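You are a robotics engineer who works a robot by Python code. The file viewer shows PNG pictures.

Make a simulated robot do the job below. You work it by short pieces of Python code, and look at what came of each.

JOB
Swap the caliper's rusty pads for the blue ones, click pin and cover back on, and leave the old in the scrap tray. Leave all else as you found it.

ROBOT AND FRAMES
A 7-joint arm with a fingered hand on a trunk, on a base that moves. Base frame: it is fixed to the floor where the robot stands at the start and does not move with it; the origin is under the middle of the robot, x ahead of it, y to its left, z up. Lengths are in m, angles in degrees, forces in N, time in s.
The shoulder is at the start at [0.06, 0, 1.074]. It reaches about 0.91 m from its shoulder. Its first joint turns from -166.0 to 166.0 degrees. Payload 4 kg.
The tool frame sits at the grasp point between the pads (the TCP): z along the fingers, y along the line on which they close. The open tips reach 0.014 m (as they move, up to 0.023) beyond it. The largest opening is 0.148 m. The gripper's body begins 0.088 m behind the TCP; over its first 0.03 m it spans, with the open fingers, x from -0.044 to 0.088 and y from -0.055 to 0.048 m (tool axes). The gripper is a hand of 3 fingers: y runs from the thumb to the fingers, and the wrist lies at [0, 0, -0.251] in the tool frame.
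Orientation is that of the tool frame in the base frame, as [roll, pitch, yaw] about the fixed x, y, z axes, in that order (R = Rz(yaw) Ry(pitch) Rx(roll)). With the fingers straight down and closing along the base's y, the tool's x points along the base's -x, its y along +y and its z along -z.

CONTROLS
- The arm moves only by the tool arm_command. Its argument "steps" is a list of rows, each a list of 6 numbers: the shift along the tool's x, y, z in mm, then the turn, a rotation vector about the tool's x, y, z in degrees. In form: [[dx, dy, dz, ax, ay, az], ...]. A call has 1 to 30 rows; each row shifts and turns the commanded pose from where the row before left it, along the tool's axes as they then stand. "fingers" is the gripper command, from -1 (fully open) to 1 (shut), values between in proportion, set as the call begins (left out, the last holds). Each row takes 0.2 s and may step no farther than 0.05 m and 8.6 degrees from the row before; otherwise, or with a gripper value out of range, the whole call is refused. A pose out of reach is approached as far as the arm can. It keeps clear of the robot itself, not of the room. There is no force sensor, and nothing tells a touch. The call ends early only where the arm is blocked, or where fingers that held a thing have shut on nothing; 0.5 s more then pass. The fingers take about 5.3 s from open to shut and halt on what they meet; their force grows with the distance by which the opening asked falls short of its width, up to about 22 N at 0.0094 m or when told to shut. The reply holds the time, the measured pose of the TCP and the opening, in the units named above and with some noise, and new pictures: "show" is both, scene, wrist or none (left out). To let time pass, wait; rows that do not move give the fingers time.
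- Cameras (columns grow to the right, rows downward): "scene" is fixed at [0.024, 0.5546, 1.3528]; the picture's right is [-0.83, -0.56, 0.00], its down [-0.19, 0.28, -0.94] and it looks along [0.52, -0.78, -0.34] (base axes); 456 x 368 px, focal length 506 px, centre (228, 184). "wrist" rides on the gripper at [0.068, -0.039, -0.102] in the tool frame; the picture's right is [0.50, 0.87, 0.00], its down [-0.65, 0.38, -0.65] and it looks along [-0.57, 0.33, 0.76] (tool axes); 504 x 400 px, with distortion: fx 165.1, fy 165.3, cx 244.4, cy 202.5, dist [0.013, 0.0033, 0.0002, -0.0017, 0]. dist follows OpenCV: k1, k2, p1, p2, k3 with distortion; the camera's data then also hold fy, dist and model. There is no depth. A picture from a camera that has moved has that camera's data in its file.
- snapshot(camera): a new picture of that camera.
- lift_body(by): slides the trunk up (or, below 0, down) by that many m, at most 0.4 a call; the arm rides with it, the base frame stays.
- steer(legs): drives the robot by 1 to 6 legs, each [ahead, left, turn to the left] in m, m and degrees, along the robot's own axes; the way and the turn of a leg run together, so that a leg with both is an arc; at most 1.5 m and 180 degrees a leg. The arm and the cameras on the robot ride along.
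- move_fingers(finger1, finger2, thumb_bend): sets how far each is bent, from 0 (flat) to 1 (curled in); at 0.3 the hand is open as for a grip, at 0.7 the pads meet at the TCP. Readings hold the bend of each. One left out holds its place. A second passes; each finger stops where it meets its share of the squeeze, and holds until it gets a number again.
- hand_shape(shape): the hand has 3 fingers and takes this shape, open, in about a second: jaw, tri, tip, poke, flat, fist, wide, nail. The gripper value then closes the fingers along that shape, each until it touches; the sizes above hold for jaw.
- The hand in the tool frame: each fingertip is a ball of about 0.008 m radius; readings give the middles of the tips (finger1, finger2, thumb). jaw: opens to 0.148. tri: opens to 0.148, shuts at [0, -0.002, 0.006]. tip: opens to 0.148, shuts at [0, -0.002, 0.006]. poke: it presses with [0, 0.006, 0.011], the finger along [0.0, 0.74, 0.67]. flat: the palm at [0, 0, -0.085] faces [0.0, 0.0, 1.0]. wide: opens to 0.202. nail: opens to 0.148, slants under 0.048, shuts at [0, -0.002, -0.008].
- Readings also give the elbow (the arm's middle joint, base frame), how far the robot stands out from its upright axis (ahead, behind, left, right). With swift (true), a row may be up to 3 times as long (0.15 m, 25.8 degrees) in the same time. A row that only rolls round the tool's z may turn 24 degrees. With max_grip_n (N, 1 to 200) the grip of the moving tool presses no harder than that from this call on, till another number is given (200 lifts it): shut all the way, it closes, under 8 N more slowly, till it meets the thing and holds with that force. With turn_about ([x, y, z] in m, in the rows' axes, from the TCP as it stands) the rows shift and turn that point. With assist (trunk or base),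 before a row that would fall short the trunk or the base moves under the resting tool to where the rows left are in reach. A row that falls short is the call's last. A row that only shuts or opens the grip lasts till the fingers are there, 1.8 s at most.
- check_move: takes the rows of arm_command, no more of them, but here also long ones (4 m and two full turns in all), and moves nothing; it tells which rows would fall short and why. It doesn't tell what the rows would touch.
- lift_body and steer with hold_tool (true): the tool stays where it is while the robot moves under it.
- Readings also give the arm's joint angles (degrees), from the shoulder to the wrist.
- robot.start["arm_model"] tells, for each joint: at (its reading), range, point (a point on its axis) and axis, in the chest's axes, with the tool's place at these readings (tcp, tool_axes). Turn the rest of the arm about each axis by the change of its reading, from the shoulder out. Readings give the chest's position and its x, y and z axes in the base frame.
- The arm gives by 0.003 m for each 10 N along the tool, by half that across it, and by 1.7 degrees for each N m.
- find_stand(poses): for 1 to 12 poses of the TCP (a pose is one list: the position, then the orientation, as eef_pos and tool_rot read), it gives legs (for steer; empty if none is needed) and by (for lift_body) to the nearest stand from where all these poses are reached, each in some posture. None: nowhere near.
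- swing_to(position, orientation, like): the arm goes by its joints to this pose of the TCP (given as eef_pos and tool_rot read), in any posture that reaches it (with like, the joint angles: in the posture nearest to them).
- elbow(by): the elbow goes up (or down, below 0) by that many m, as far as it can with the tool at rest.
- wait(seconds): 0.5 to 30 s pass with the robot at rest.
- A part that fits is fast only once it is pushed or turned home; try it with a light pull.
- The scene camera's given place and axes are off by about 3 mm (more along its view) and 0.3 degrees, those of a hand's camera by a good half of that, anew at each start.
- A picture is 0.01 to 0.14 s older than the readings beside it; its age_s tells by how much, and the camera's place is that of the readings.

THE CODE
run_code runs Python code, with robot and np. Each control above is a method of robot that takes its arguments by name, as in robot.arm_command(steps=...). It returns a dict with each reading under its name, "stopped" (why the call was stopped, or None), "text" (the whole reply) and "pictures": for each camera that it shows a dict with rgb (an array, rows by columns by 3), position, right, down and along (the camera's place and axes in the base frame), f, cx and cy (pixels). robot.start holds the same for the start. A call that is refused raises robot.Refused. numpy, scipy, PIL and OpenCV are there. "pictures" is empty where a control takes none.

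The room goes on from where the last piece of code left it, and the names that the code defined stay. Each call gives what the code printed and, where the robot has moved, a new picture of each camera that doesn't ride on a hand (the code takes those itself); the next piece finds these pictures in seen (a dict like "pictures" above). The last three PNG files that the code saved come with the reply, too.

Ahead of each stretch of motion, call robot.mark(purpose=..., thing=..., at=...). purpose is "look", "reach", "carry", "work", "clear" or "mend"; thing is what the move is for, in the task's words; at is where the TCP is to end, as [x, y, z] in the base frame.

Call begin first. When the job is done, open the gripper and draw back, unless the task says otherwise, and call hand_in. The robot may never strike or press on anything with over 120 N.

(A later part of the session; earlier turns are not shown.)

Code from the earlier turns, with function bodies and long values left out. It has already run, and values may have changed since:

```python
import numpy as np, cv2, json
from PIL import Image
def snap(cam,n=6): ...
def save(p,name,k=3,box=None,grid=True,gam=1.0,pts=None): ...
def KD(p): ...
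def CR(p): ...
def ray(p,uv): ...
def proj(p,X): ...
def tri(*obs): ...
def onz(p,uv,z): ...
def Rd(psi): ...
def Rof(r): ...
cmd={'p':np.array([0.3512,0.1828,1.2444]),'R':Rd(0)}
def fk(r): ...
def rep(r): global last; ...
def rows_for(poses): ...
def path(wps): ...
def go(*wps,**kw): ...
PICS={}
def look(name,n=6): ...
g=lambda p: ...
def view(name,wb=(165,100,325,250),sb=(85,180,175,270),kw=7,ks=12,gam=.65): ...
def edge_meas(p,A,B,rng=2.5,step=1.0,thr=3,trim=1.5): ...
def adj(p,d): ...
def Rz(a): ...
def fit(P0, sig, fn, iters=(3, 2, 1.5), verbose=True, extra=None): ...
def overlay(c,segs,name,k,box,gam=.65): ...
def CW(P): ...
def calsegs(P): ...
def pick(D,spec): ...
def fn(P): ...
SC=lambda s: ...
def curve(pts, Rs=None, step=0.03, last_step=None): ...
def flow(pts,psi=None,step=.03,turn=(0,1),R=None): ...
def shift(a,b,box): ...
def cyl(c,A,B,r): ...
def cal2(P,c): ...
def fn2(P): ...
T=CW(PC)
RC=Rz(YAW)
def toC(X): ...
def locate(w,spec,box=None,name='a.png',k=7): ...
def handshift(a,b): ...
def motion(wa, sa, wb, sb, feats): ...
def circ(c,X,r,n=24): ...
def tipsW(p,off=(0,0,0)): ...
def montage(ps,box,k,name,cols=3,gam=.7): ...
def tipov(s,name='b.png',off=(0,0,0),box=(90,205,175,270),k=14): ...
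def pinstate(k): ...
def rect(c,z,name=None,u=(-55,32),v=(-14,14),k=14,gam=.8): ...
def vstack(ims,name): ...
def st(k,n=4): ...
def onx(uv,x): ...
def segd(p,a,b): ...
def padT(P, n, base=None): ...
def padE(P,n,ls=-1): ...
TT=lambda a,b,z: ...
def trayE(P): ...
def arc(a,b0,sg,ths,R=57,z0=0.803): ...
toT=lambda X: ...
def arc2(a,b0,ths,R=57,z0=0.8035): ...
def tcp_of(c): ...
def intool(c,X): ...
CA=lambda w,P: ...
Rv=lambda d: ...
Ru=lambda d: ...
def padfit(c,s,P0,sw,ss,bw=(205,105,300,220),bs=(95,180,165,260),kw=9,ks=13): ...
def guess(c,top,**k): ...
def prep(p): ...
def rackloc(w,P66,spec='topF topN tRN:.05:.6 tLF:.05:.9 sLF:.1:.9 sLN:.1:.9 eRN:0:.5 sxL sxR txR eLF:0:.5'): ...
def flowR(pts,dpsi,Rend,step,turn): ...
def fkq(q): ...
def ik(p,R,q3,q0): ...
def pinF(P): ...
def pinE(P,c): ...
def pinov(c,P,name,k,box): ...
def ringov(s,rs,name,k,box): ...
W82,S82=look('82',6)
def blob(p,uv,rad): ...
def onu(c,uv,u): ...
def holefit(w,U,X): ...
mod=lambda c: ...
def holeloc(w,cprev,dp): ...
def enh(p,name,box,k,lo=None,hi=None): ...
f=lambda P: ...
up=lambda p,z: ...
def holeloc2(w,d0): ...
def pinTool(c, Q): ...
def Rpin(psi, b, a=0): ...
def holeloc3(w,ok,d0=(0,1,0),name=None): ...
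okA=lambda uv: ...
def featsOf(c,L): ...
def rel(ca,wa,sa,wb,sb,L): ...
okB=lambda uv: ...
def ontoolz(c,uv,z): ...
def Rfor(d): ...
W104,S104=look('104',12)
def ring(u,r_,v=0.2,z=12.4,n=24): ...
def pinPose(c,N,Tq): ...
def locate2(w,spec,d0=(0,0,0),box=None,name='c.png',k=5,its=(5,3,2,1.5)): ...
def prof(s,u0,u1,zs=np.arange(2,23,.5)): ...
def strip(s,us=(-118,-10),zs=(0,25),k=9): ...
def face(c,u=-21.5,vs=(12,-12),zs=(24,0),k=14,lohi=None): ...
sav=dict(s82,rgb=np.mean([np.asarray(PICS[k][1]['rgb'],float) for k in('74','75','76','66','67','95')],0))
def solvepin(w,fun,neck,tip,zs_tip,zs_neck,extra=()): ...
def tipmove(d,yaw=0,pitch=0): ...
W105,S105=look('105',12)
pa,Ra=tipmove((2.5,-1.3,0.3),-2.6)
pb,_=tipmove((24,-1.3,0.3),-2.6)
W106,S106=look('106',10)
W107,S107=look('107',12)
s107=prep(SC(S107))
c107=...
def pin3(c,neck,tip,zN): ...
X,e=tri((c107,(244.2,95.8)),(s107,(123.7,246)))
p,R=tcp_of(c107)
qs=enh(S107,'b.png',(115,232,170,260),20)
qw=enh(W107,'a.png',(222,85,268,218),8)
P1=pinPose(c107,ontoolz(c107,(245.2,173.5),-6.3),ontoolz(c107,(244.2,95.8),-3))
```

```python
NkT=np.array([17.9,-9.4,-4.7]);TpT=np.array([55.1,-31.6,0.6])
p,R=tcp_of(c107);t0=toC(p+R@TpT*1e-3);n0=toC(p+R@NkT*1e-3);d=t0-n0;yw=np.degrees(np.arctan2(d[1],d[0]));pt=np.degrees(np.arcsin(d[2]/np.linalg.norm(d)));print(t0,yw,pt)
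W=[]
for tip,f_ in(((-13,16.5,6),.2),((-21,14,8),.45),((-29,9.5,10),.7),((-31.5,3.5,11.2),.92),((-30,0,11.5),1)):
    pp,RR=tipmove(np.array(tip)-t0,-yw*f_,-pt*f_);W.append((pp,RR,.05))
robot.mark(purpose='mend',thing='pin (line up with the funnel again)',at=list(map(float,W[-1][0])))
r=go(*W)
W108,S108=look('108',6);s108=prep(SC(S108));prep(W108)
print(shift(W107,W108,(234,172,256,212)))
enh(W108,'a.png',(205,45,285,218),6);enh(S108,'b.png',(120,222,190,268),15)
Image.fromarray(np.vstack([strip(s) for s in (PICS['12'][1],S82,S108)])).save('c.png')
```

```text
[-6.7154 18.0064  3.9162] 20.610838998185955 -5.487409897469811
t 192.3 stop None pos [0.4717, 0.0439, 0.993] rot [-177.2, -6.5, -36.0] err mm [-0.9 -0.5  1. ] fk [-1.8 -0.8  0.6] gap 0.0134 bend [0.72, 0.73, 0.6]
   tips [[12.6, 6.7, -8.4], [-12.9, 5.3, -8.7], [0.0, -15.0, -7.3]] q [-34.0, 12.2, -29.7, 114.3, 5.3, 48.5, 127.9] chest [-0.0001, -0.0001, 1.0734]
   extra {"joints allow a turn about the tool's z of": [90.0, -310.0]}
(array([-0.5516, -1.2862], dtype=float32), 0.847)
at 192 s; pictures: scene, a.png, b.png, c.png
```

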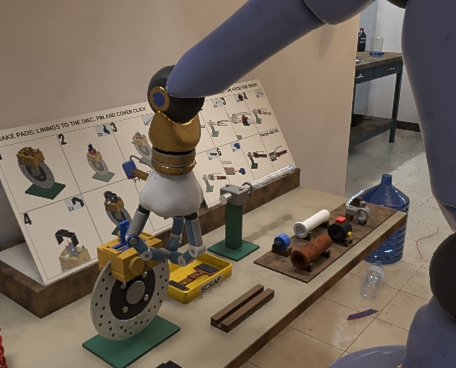

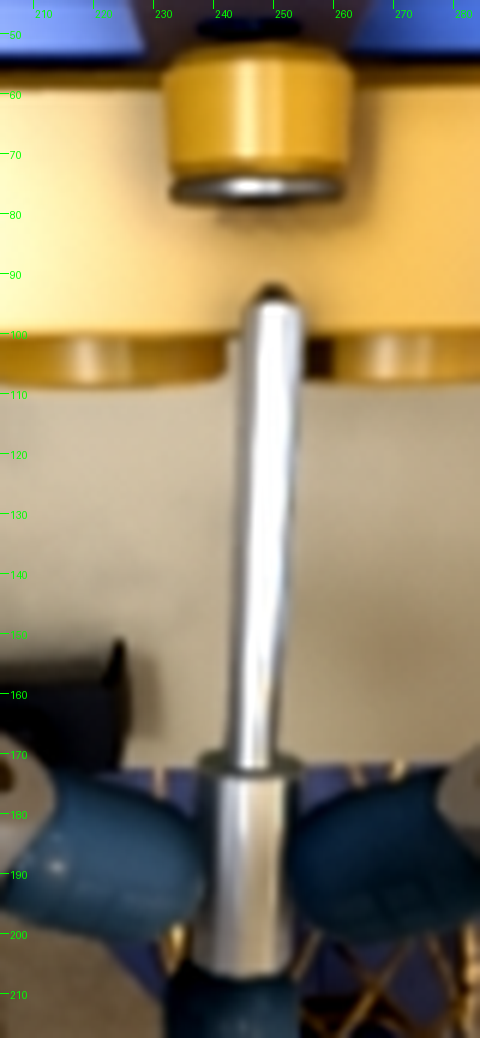

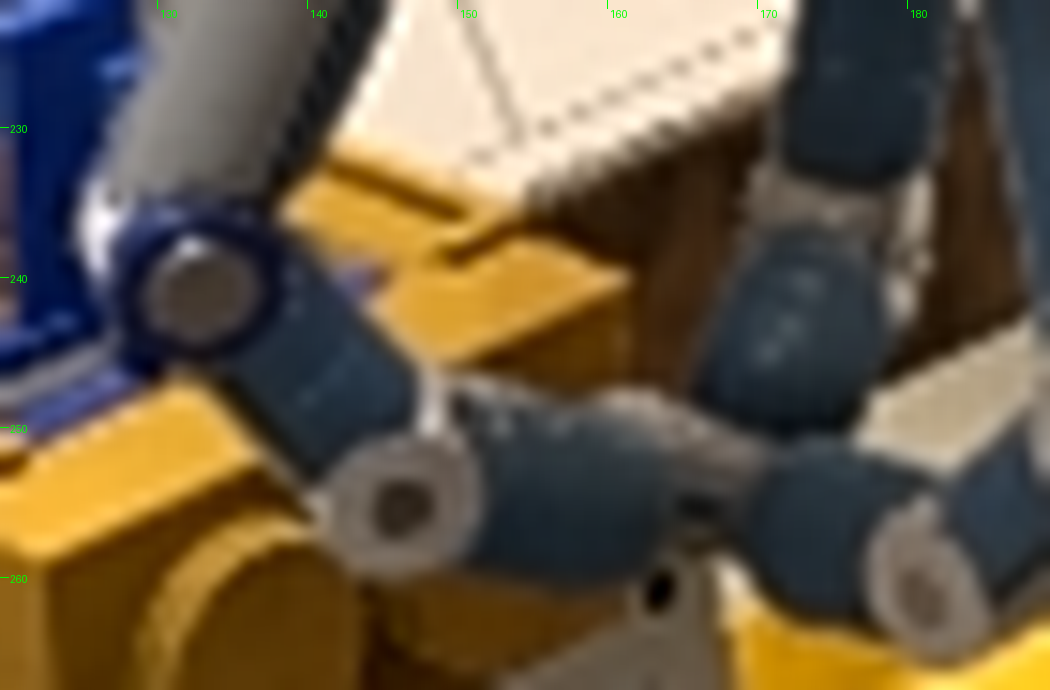

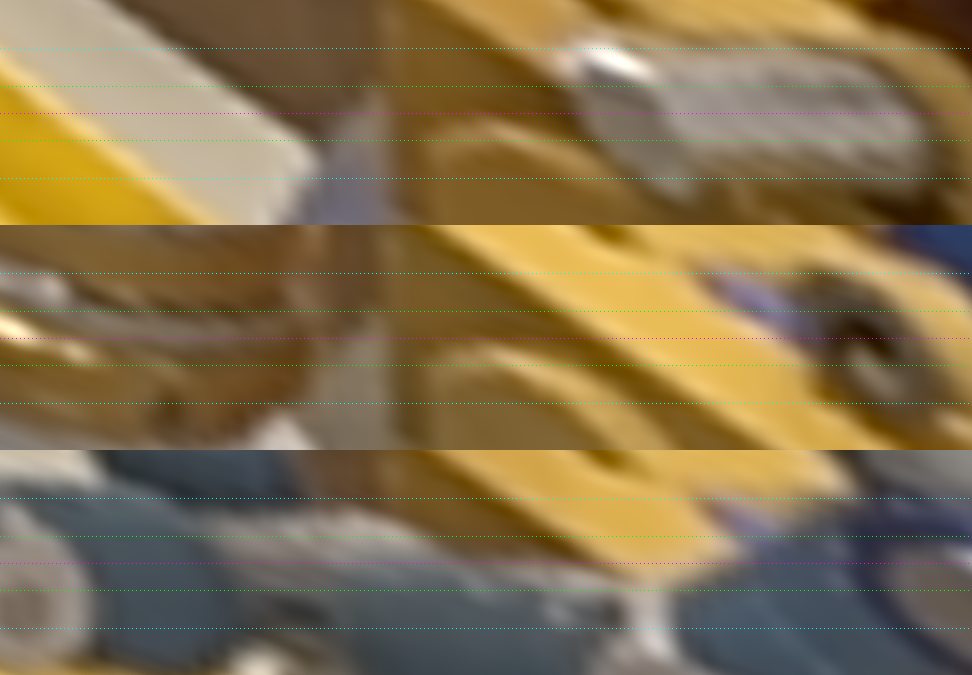

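```python
W109,S109=look('109',8);s109=prep(SC(S109));prep(W109)
print(shift(W108,W109,(240,88,260,99)),shift(W108,W109,(234,172,256,212)))
def rowedge(w,x0,x1,y0,y1,sgn):
    G=np.asarray(w['rgb'],float).mean(2)[y0:y1,x0:x1].mean(1);G=(G/255)**2.2;dG=sgn*np.diff(G);i=dG.argmax();a=np.arange(max(0,i-2),min(len(dG),i+3));ww=np.clip(dG[a],0,None);return (a*ww).sum()/ww.sum()+y0+.5
print([round(rowedge(W107,*a),2) for a in((243,246,91,101,1),(243,248,174,181,1),(243,248,203,213,-1))])
print([round(rowedge(W109,*a),2) for a in((249,252,92,100,1),(244,249,172,179,1),(242,247,202,212,-1))])
montage([W107,W109],(228,160,264,214),14,'a.png',cols=2,gam=.8)
Sm=dict(S109,rgb=(np.asarray(S108['rgb'],float)+np.asarray(S109['rgb'],float))/2)
Image.fromarray(np.vstack([strip(s) for s in (S104,S105,Sm,dict(S82,rgb=sav['rgb']))])).save('c.png')
c109,(XN,XT)=solvepin(W109,(247.3,77.5),(246.2,171.5),(250,94.8),7.4,8.6,[])
qs=enh(Sm,'b.png',(135,238,180,264),22);pinov(dict(s109,rgb=qs['rgb']),pinPose(c109,intool(c109,T(*XN)),intool(c109,T(*XT))),'b.png',22,(135,238,180,264))
```

```text
(array([-0.0045,  0.002 ], dtype=float32), 1.0) (array([0.0022, 0.0038], dtype=float32), 1.0)
[np.float64(95.8), np.float64(176.88), np.float64(207.81)]
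[np.float64(95.11), np.float64(174.78), np.float64(207.11)]
cam adj [ 0.1   2.26 -0.06  0.06 -0.    0.  ] res [-0.3  0.   0.1  1.9 -0.1  0.4 -0.   0. ] tcp [-92.39   2.63   3.58]
[-72.47   0.94   9.31] in tool [18.48 -8.98 -3.23]
[-28.93  -1.64   6.17] in tool [ 56.55 -28.76   5.23]
at 192 s; pictures: a.png, c.png, b.png
```

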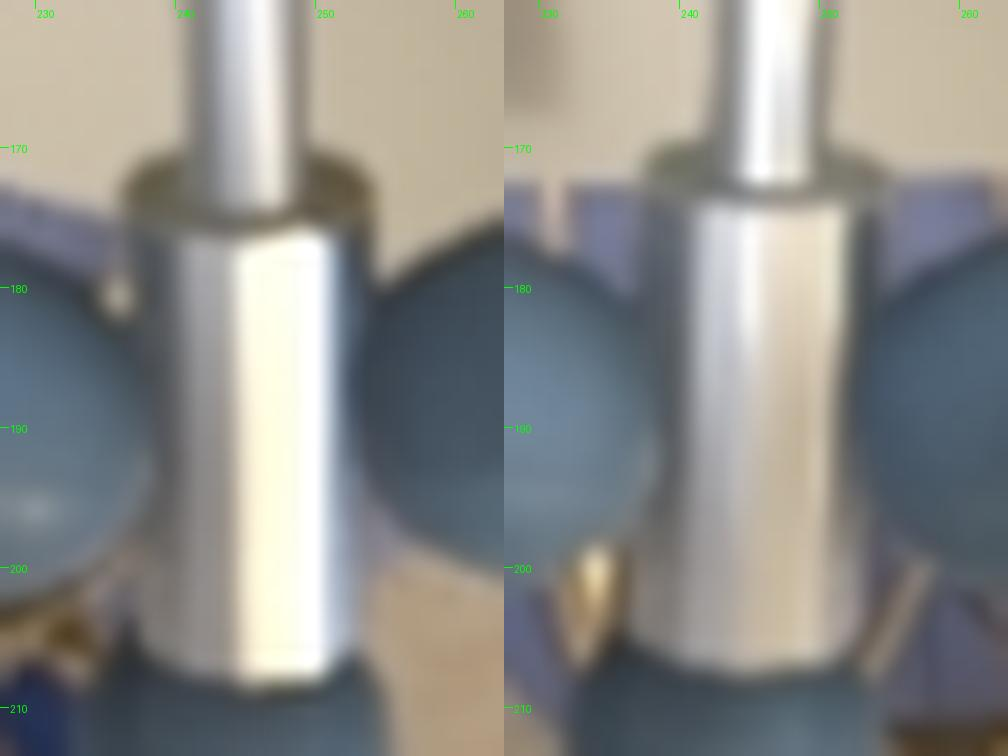

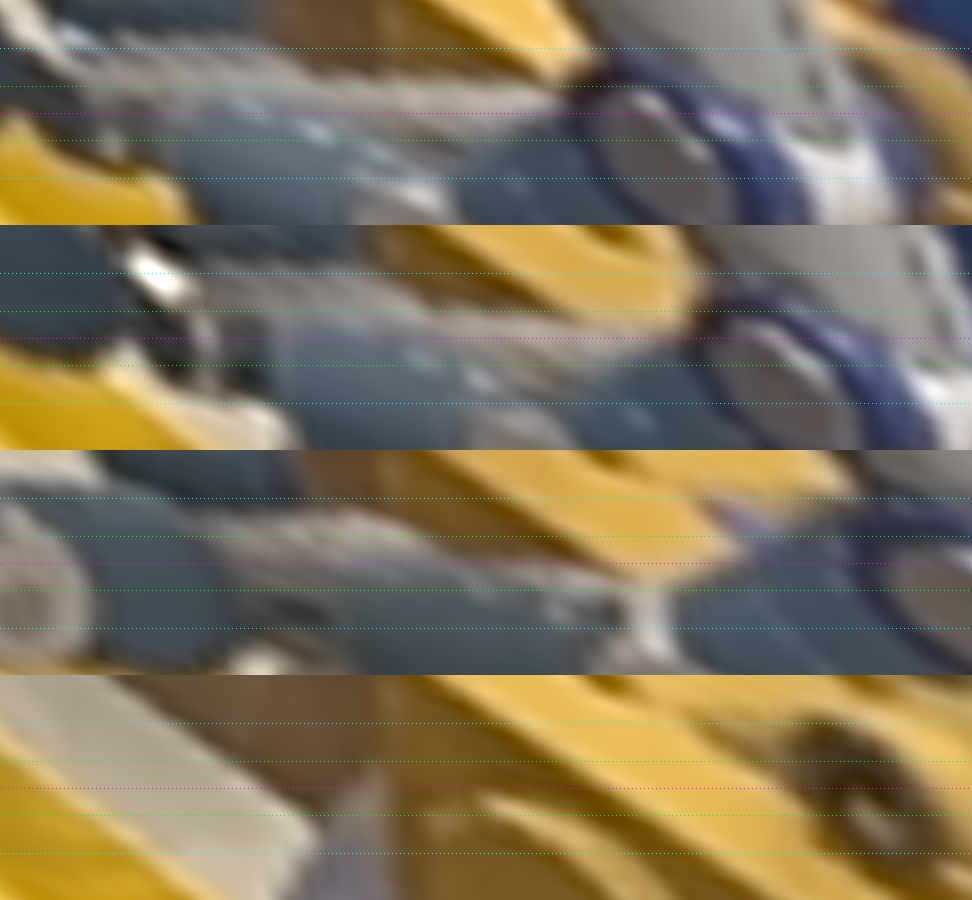

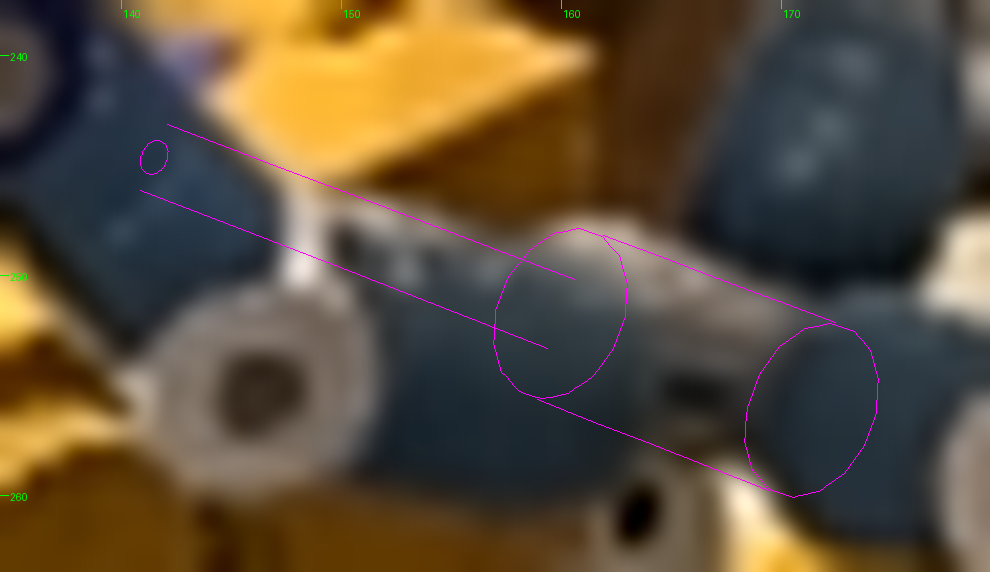

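```python
def blue(w): A=np.asarray(w['rgb'],float);return (A[...,2]-A[...,0])/(A.sum(2)+30)
def loc_shift(a,b,box,f=lambda w:np.asarray(w['rgb'],np.float32).mean(2)):
    x0,y0,x1,y1=box;A=f(a).astype(np.float32);B=f(b).astype(np.float32);M=np.eye(2,3,dtype=np.float32);M[0,2]=x0;M[1,2]=y0
    try: c,M=cv2.findTransformECC(A[y0:y1,x0:x1].copy(),B,M,cv2.MOTION_TRANSLATION,(3,100,1e-6),None,1)
    except Exception as e: return None
    return np.array([M[0,2]-x0,M[1,2]-y0]).round(2),round(c,3)
for a,b in((W104,W105),(W105,W107),(W107,W109)):
    print([loc_shift(a,b,x,blue) for x in((212,170,238,206),(252,170,280,206),(230,212,260,250))])
montage([W107,W109],(180,155,312,250),7,'a.png',cols=1,gam=.8)
montage([W105,W107,W109],(230,80,295,120),8,'b.png',cols=2,gam=1.6)
```

```text
[(array([-0.11,  1.11], dtype=float32), 0.948), (array([-0.36,  0.33], dtype=float32), 0.948), (array([-0.39,  0.77], dtype=float32), 0.974)]
[(array([2.58, 2.21], dtype=float32), 0.755), (array([1.36, 0.07], dtype=float32), 0.899), (array([ 0.41, -0.55], dtype=float32), 0.826)]
[(array([ 1.54, -1.11], dtype=float32), 0.786), (array([0.78, 0.07], dtype=float32), 0.786), (array([-0.53,  0.77], dtype=float32), 0.513)]
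at 192 s; pictures: a.png, b.png
```

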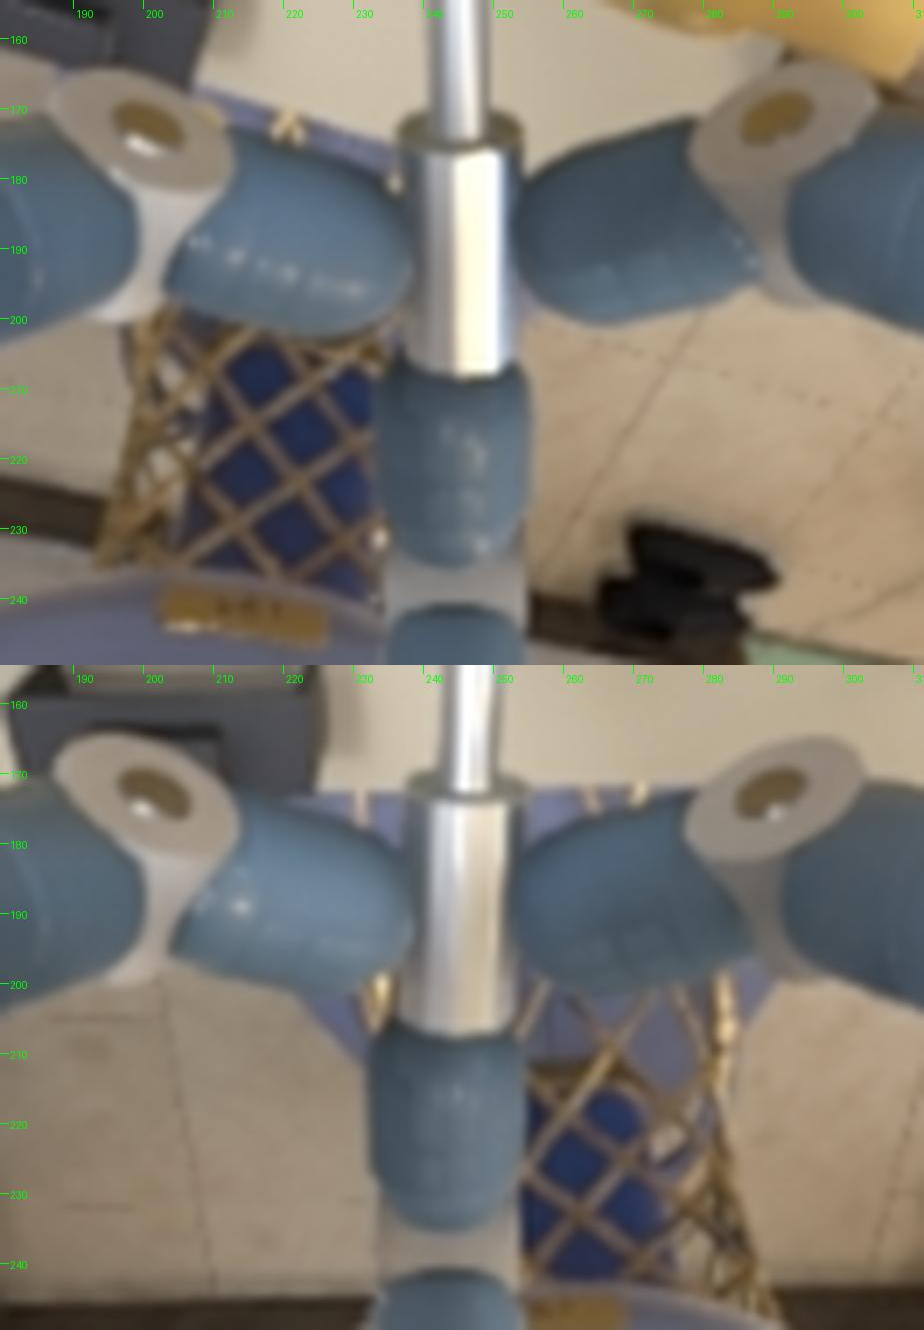

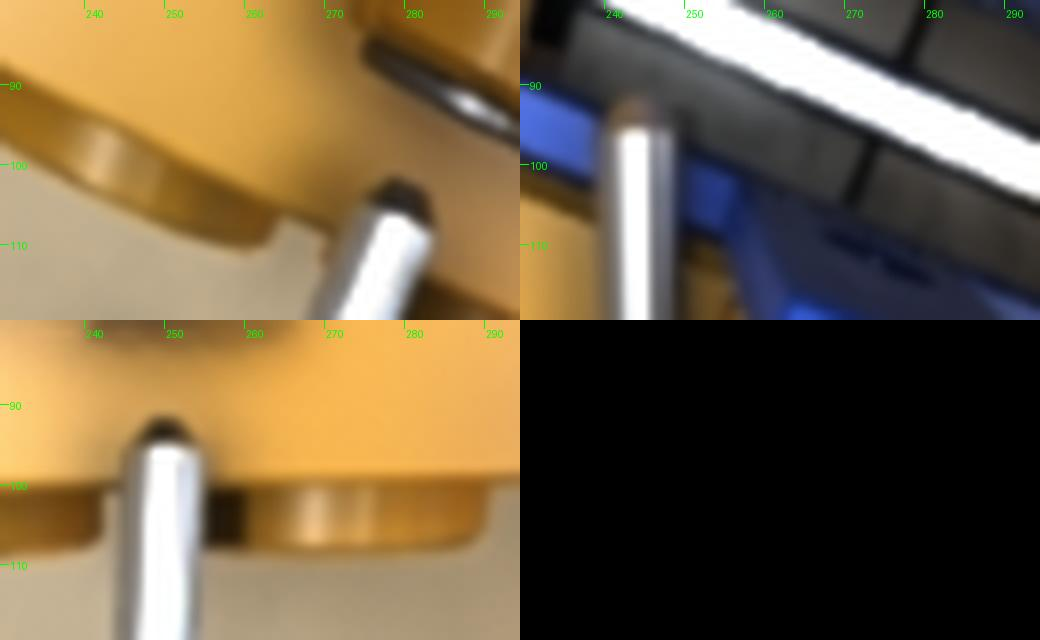

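```python
def tipmove(d,yaw=0,pitch=0,roll=0):
    R=Ru(roll)@Rv(-pitch)@Rz(yaw)@cmd['R'];return cmd['p']+cmd['R']@TpT*1e-3+RC@np.array(d)*1e-3-R@TpT*1e-3,R
TpT=np.array([56.4,-28.7,6.5]);t0=np.array([-28.9,-1.6,4.9])
pa,Ra=tipmove(np.array([-28.5,0,13.0])-t0,3.3,7.5,-14)
r=go((pa,Ra,.05))
W110,S110=look('110',8);s110=prep(SC(S110));prep(W110)
enh(W110,'a.png',(185,45,310,250),5);enh(S110,'b.png',(120,225,185,268),16)
Image.fromarray(np.vstack([strip(s) for s in (Sm,S110,dict(S82,rgb=sav['rgb']))])).save('c.png')
```

```text
t 193.1 stop None pos [0.4728, 0.0396, 0.9924] rot [173.6, -19.3, -29.8] err mm [-0.4 -0.3  0.4] fk [-0.8 -1.9  0.6] gap 0.0131 bend [0.72, 0.73, 0.6]
   tips [[12.6, 6.7, -8.4], [-11.6, 5.2, -8.4], [-0.1, -14.1, -7.9]] q [-45.6, 11.4, -32.4, 118.4, -17.3, 43.8, 146.8] chest [-0.0002, -0.0002, 1.0734]
   extra {"joints allow a turn about the tool's z of": [100.0, -330.0]}
at 193 s; pictures: scene, a.png, b.png, c.png
```

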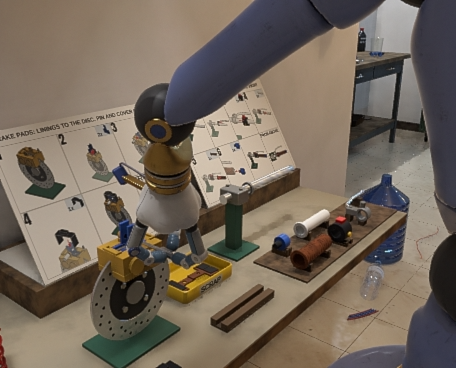

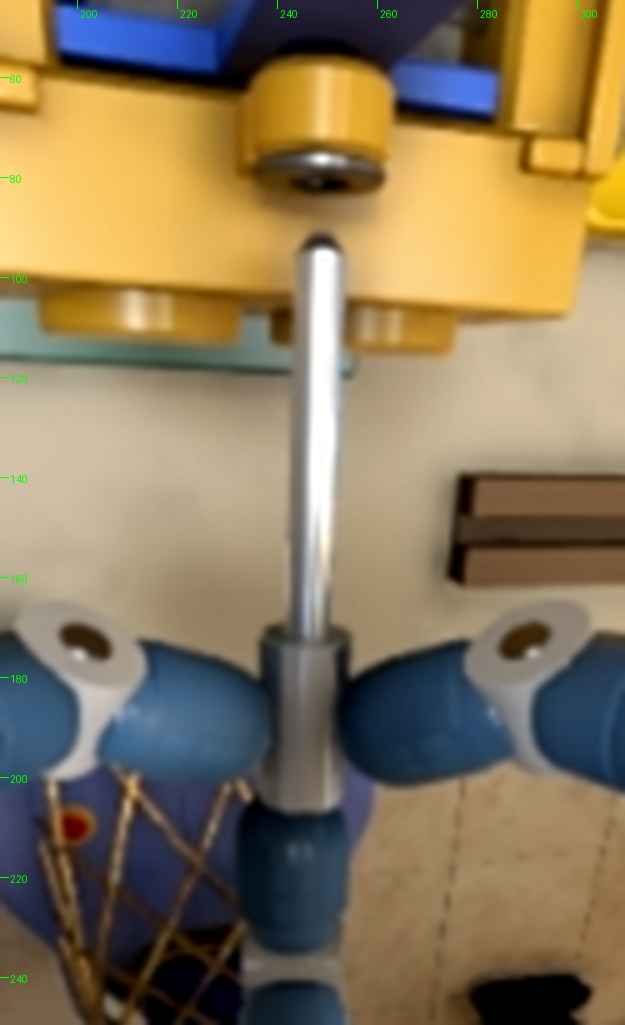

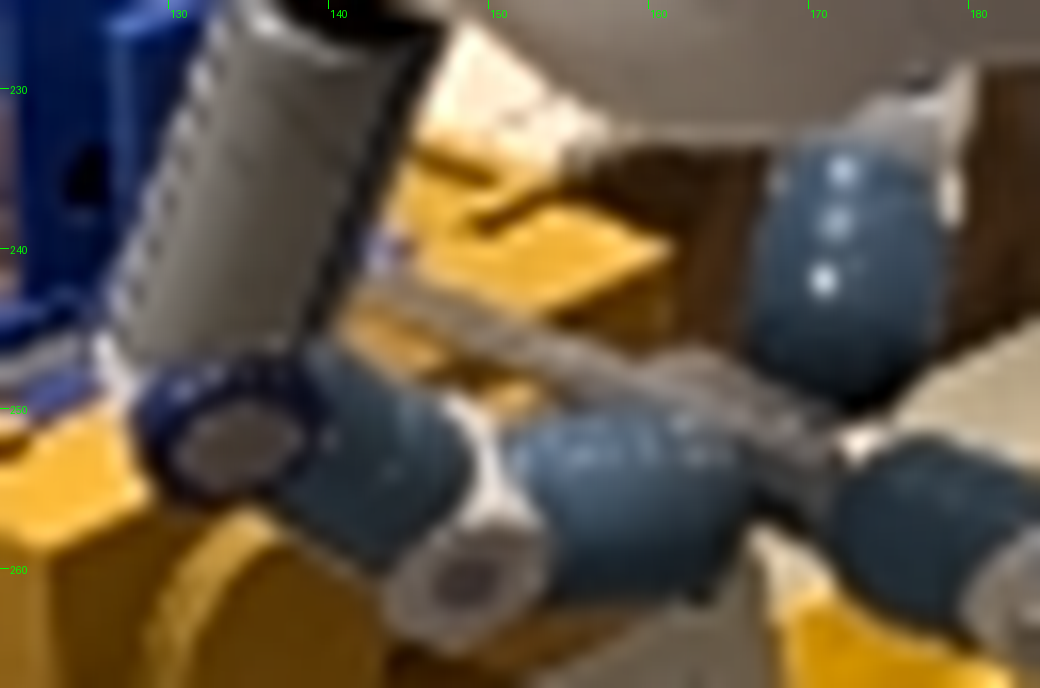

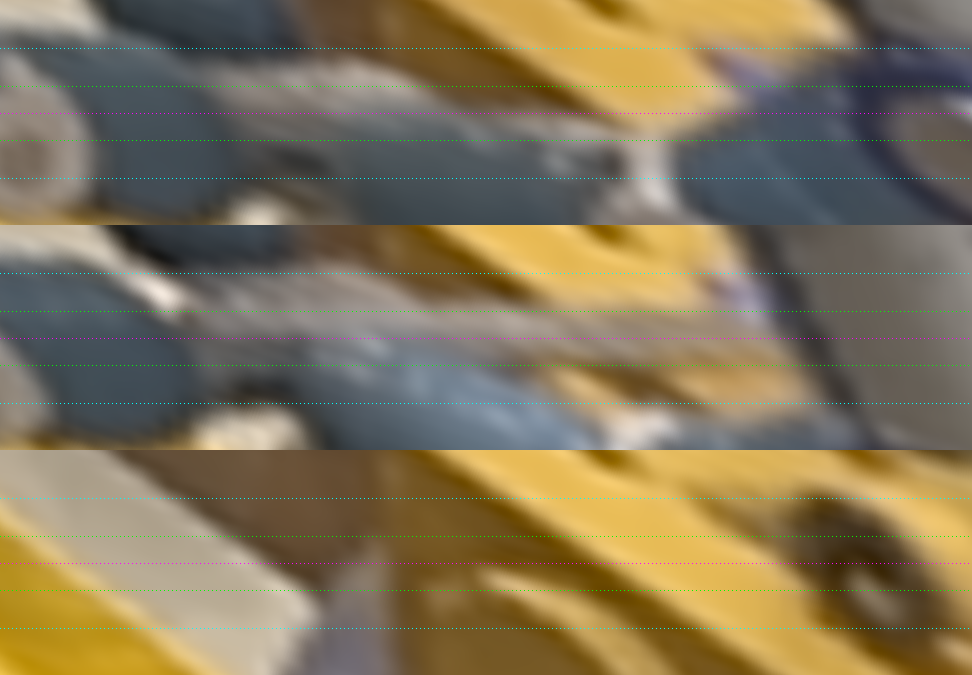

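```python
W=[(tipmove(d)[0],None,.05) for d in((4,.1,.6),(9,.1,.6),(14,.1,.2),(19,.1,-.2),(24,.1,-.5))]
robot.mark(purpose='work',thing='pin (slide through the caliper and both pads)',at=list(map(float,W[-1][0]+RC[:,0]*.025)))
r=go(*W)
W111,S111=look('111',8);s111=prep(SC(S111));prep(W111)
enh(W111,'a.png',(185,30,310,250),5);enh(S111,'b.png',(110,220,175,263),16)
Image.fromarray(np.vstack([strip(s) for s in (S110,S111,PICS['12'][1])])).save('c.png')
```

```text
t 194.6 stop None pos [0.4959, 0.036, 0.9916] rot [173.5, -19.1, -29.8] err mm [-1.2 -1.8  0.1] fk [-1.  -1.   0.6] gap 0.0135 bend [0.72, 0.73, 0.6]
   tips [[13.0, 7.7, -8.0], [-12.3, 5.1, -9.6], [-0.1, -14.1, -7.9]] q [-42.7, 15.3, -31.7, 113.7, -14.0, 44.2, 142.8] chest [-0.0007, 0.0001, 1.0734]
   extra {"joints allow a turn about the tool's z of": [90.0, -330.0]}
at 195 s; pictures: scene, a.png, b.png, c.png
```

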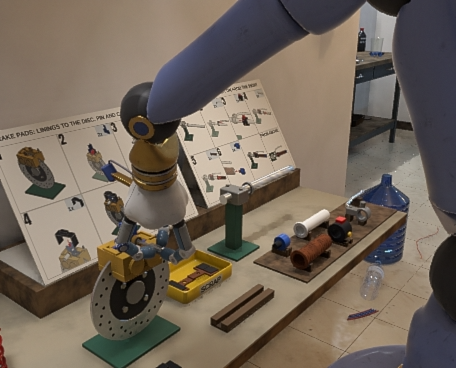

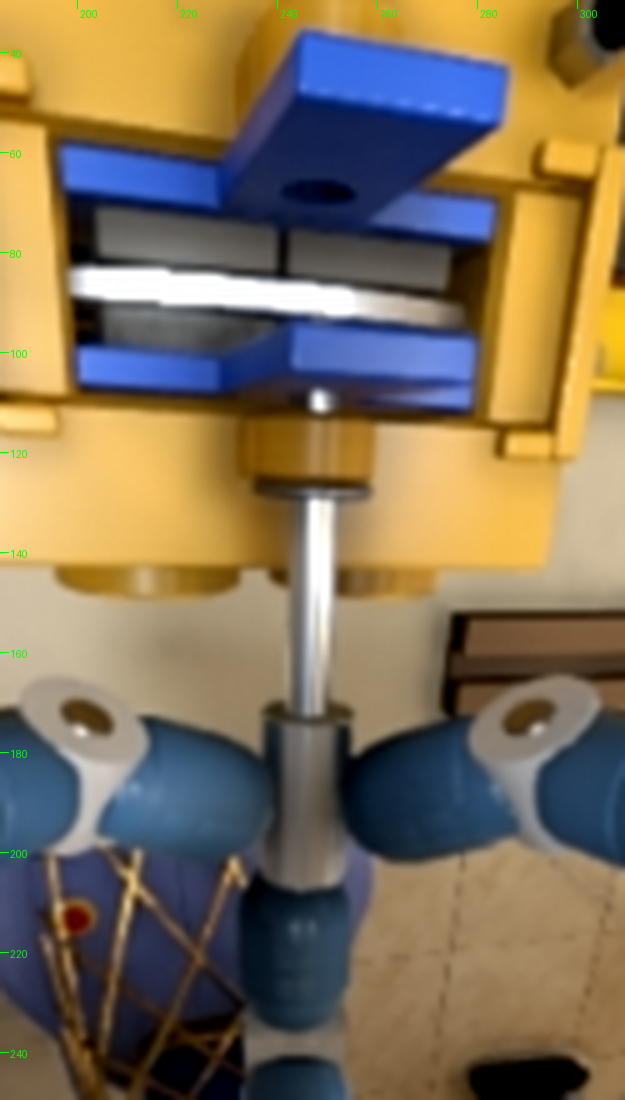

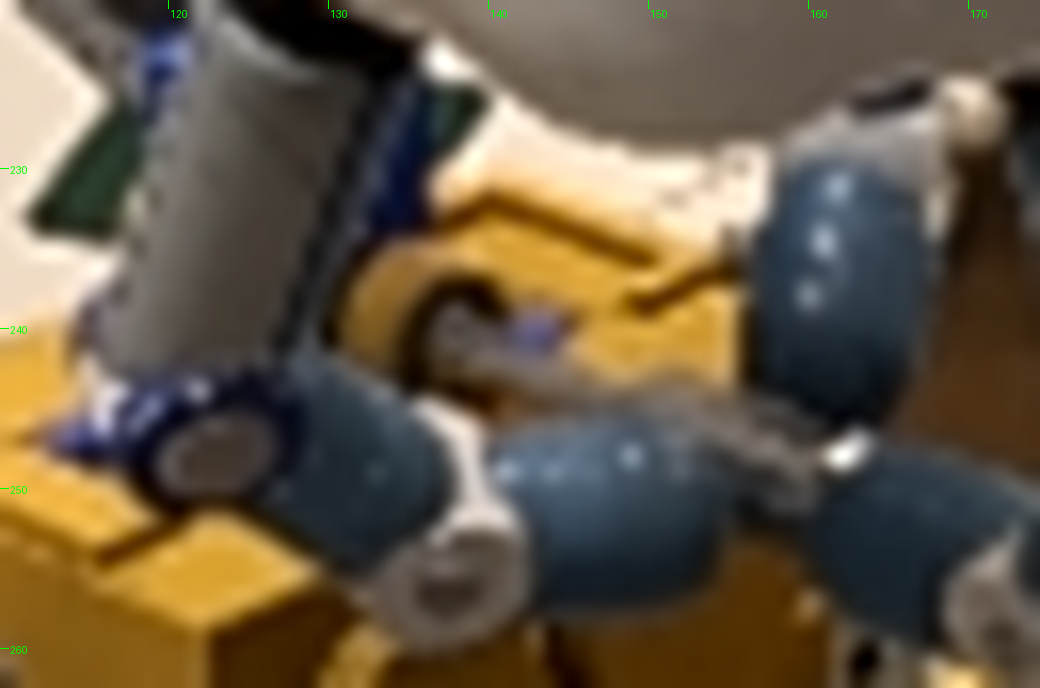

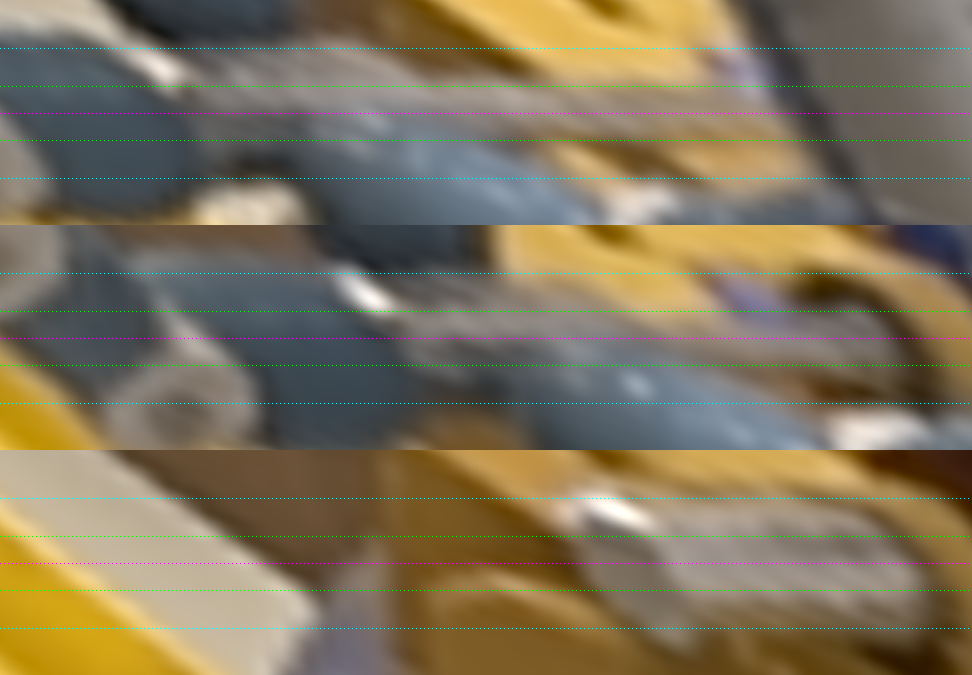

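```python
TpT=np.array([55.8,-29.2,8.5])
W=[(*tipmove(d,0,0,ro),.05) for d,ro in(((4,-.3,.5),1.5),((8,-.3,.7),3),((12,-.3,.7),4.5),((15.5,-.3,.7),6),((19,-.3,.7),7))]
r=go(*W)
W112,S112=look('112',8);s112=prep(SC(S112));prep(W112)
enh(W112,'a.png',(185,50,310,250),5);enh(S112,'b.png',(105,218,170,261),16)
Image.fromarray(np.vstack([strip(s) for s in (S111,S112,PICS['12'][1])])).save('c.png')
```

```text
t 196.1 stop None pos [0.5132, 0.0366, 0.9936] rot [179.9, -16.2, -31.7] err mm [-2.8 -0.2  1.6] fk [-3.5  0.3  2.1] gap 0.0129 bend [0.72, 0.72, 0.6]
   tips [[12.2, 8.3, -8.4], [-13.5, 5.6, -9.7], [-0.1, -14.9, -8.7]] q [-35.8, 15.6, -29.2, 111.5, -4.2, 42.4, 132.9] chest [-0.0012, 0.0008, 1.0739]
   extra {"joints allow a turn about the tool's z of": [90.0, -320.0]}
at 196 s; pictures: scene, a.png, b.png, c.png
```

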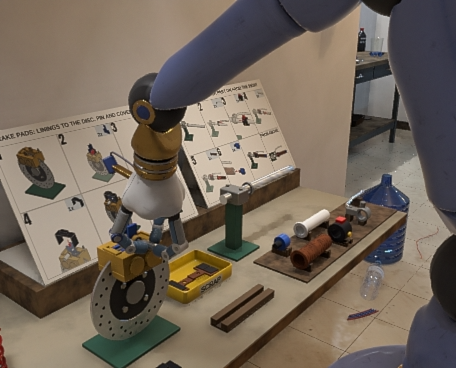

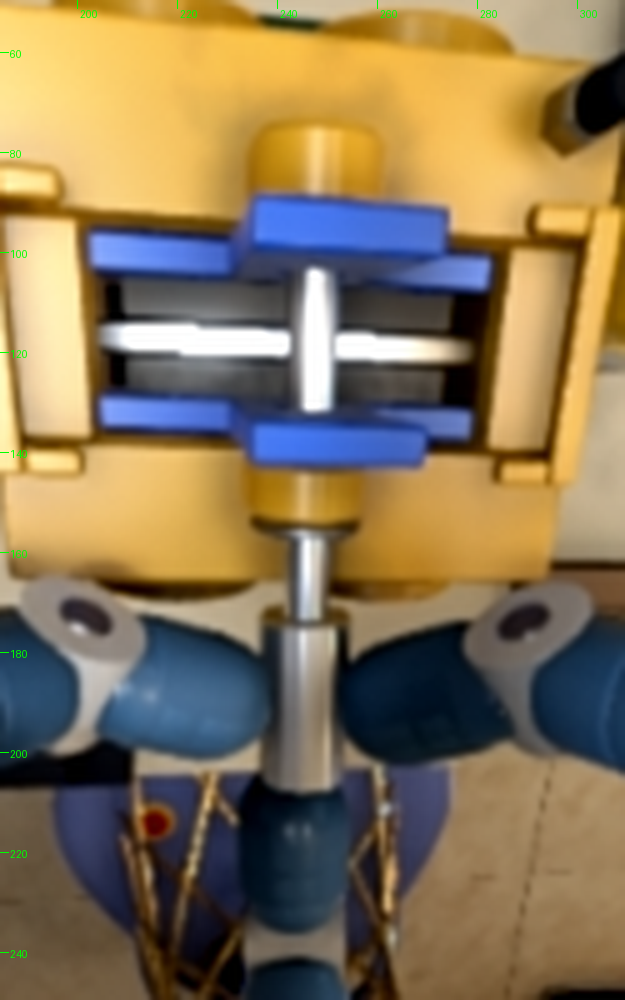

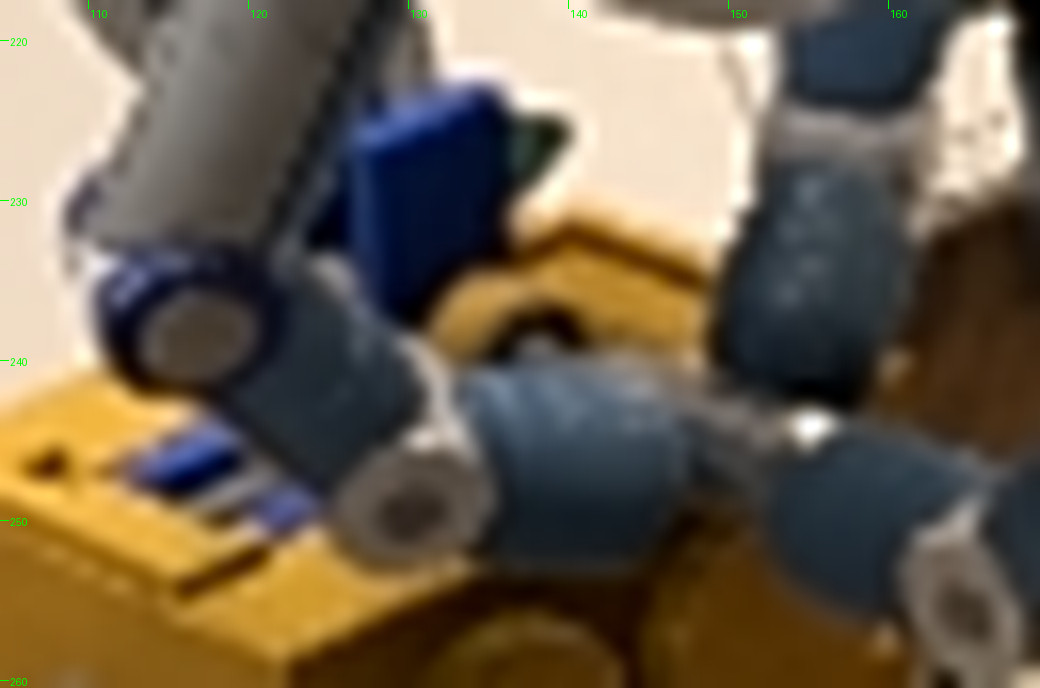

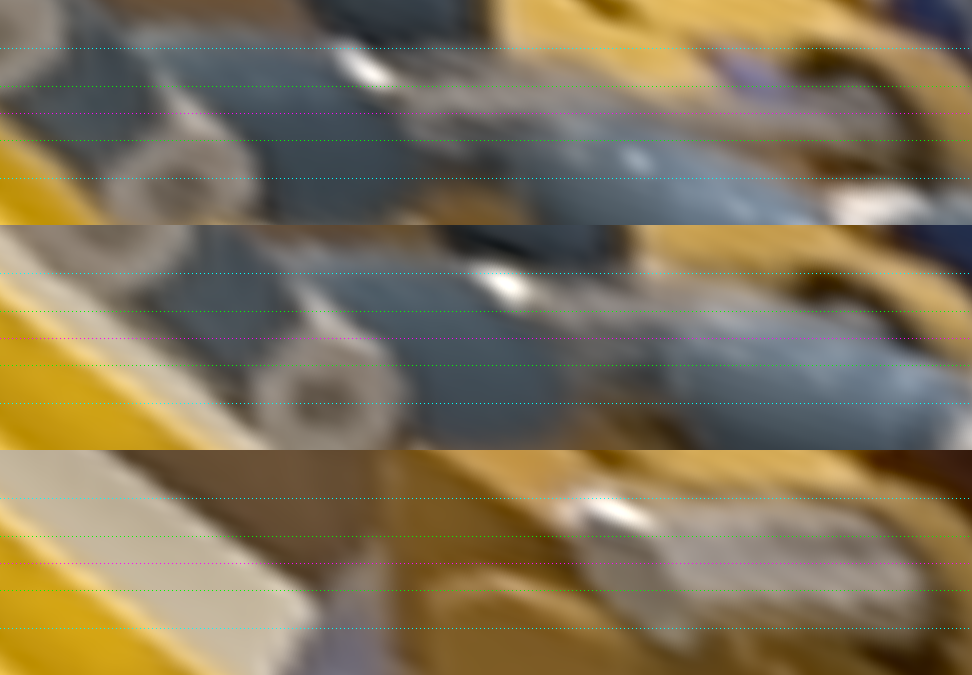

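```python
robot.mark(purpose='work',thing='pin (press home until it clicks)',at=list(map(float,cmd['p']+RC[:,0]*.015)))
r=go((tipmove((9,0,0))[0],None,.0023),fingers=1,max_grip_n=15)
W113,S113=look('113',8);s113=prep(SC(S113));prep(W113)
enh(W113,'a.png',(185,60,310,250),5);enh(S113,'b.png',(100,218,165,261),16)
Image.fromarray(np.vstack([strip(s) for s in (S112,S113,PICS['12'][1])])).save('c.png')
```

```text
t 197.1 stop None pos [0.5215, 0.0366, 0.994] rot [-180.0, -16.3, -31.8] err mm [-3.5  0.6  2. ] fk [-4.   0.4  1.6] gap 0.0125 bend [0.72, 0.72, 0.6]
   tips [[12.1, 6.8, -8.0], [-12.4, 4.9, -8.7], [-0.1, -14.9, -8.7]] q [-34.9, 16.9, -28.9, 109.9, -3.3, 42.6, 131.9] chest [-0.0012, 0.0008, 1.074]
   extra {"joints allow a turn about the tool's z of": [90.0, -350.0]}
at 197 s; pictures: scene, a.png, b.png, c.png
```

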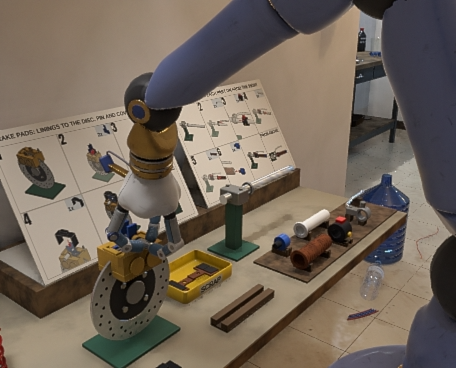

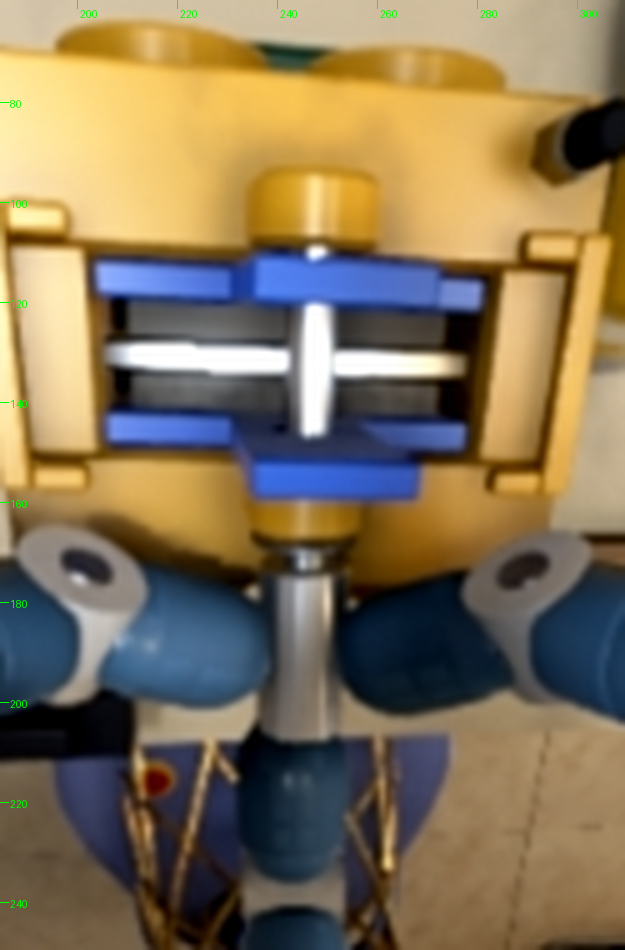

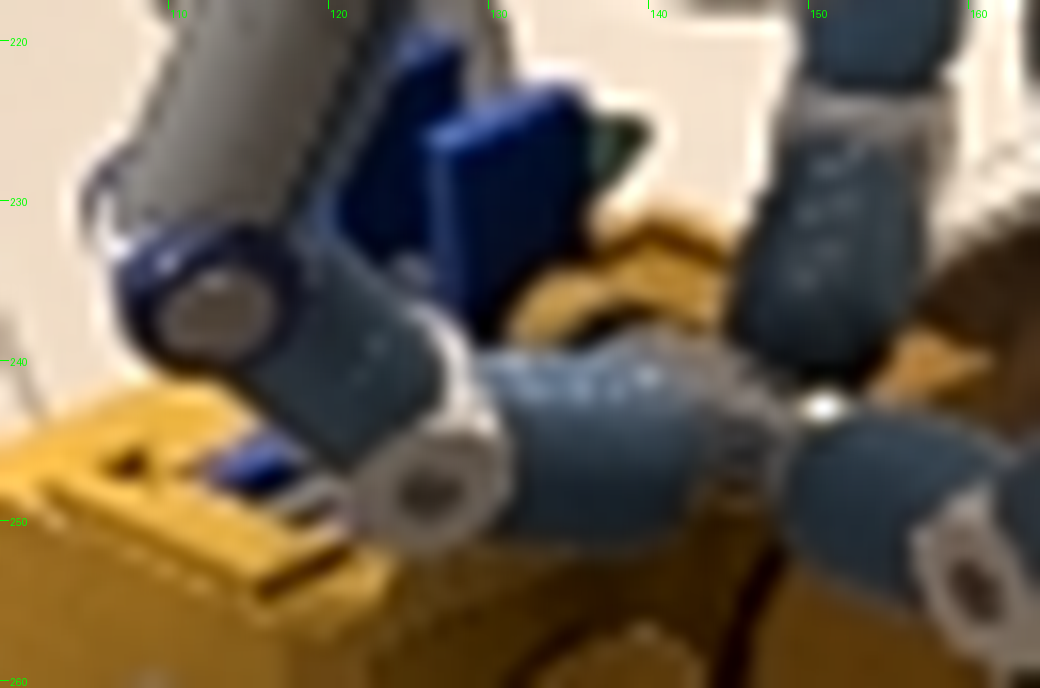

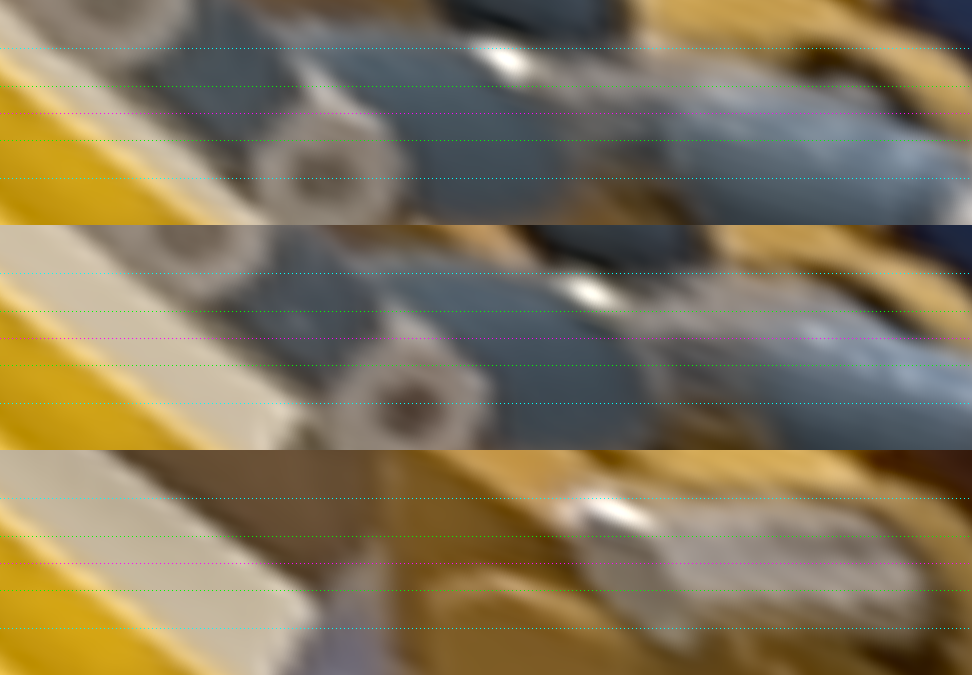

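```python
W=[(*tipmove(d,0,0,ro),.05) for d,ro in(((1.5,0,0),3.5),((3.5,0,0),7),((5.5,0,0),7),((7.5,0,0),7))]
r=go(*W,fingers=1,max_grip_n=22)
W114,S114=look('114',8);s114=prep(SC(S114));prep(W114)
enh(W114,'a.png',(205,85,290,225),8);enh(S114,'b.png',(100,218,165,261),16)
Image.fromarray(np.vstack([strip(s) for s in (S113,S114,PICS['12'][1])])).save('c.png')
```

```text
t 198.4 stop None pos [0.5231, 0.0357, 0.9932] rot [-173.8, -13.1, -33.2] err mm [-9.5 -0.5  1.3] fk [-10.1   1.5   2.7] gap 0.0114 bend [0.72, 0.72, 0.6]
   tips [[11.7, 8.3, -7.6], [-13.8, 6.3, -9.2], [-0.4, -14.7, -7.7]] q [-28.4, 16.1, -25.8, 110.1, 6.2, 41.5, 122.6] chest [-0.0035, 0.0012, 1.0751]
   extra {"joints allow a turn about the tool's z of": [90.0, -350.0]}
at 198 s; pictures: scene, a.png, b.png, c.png
```

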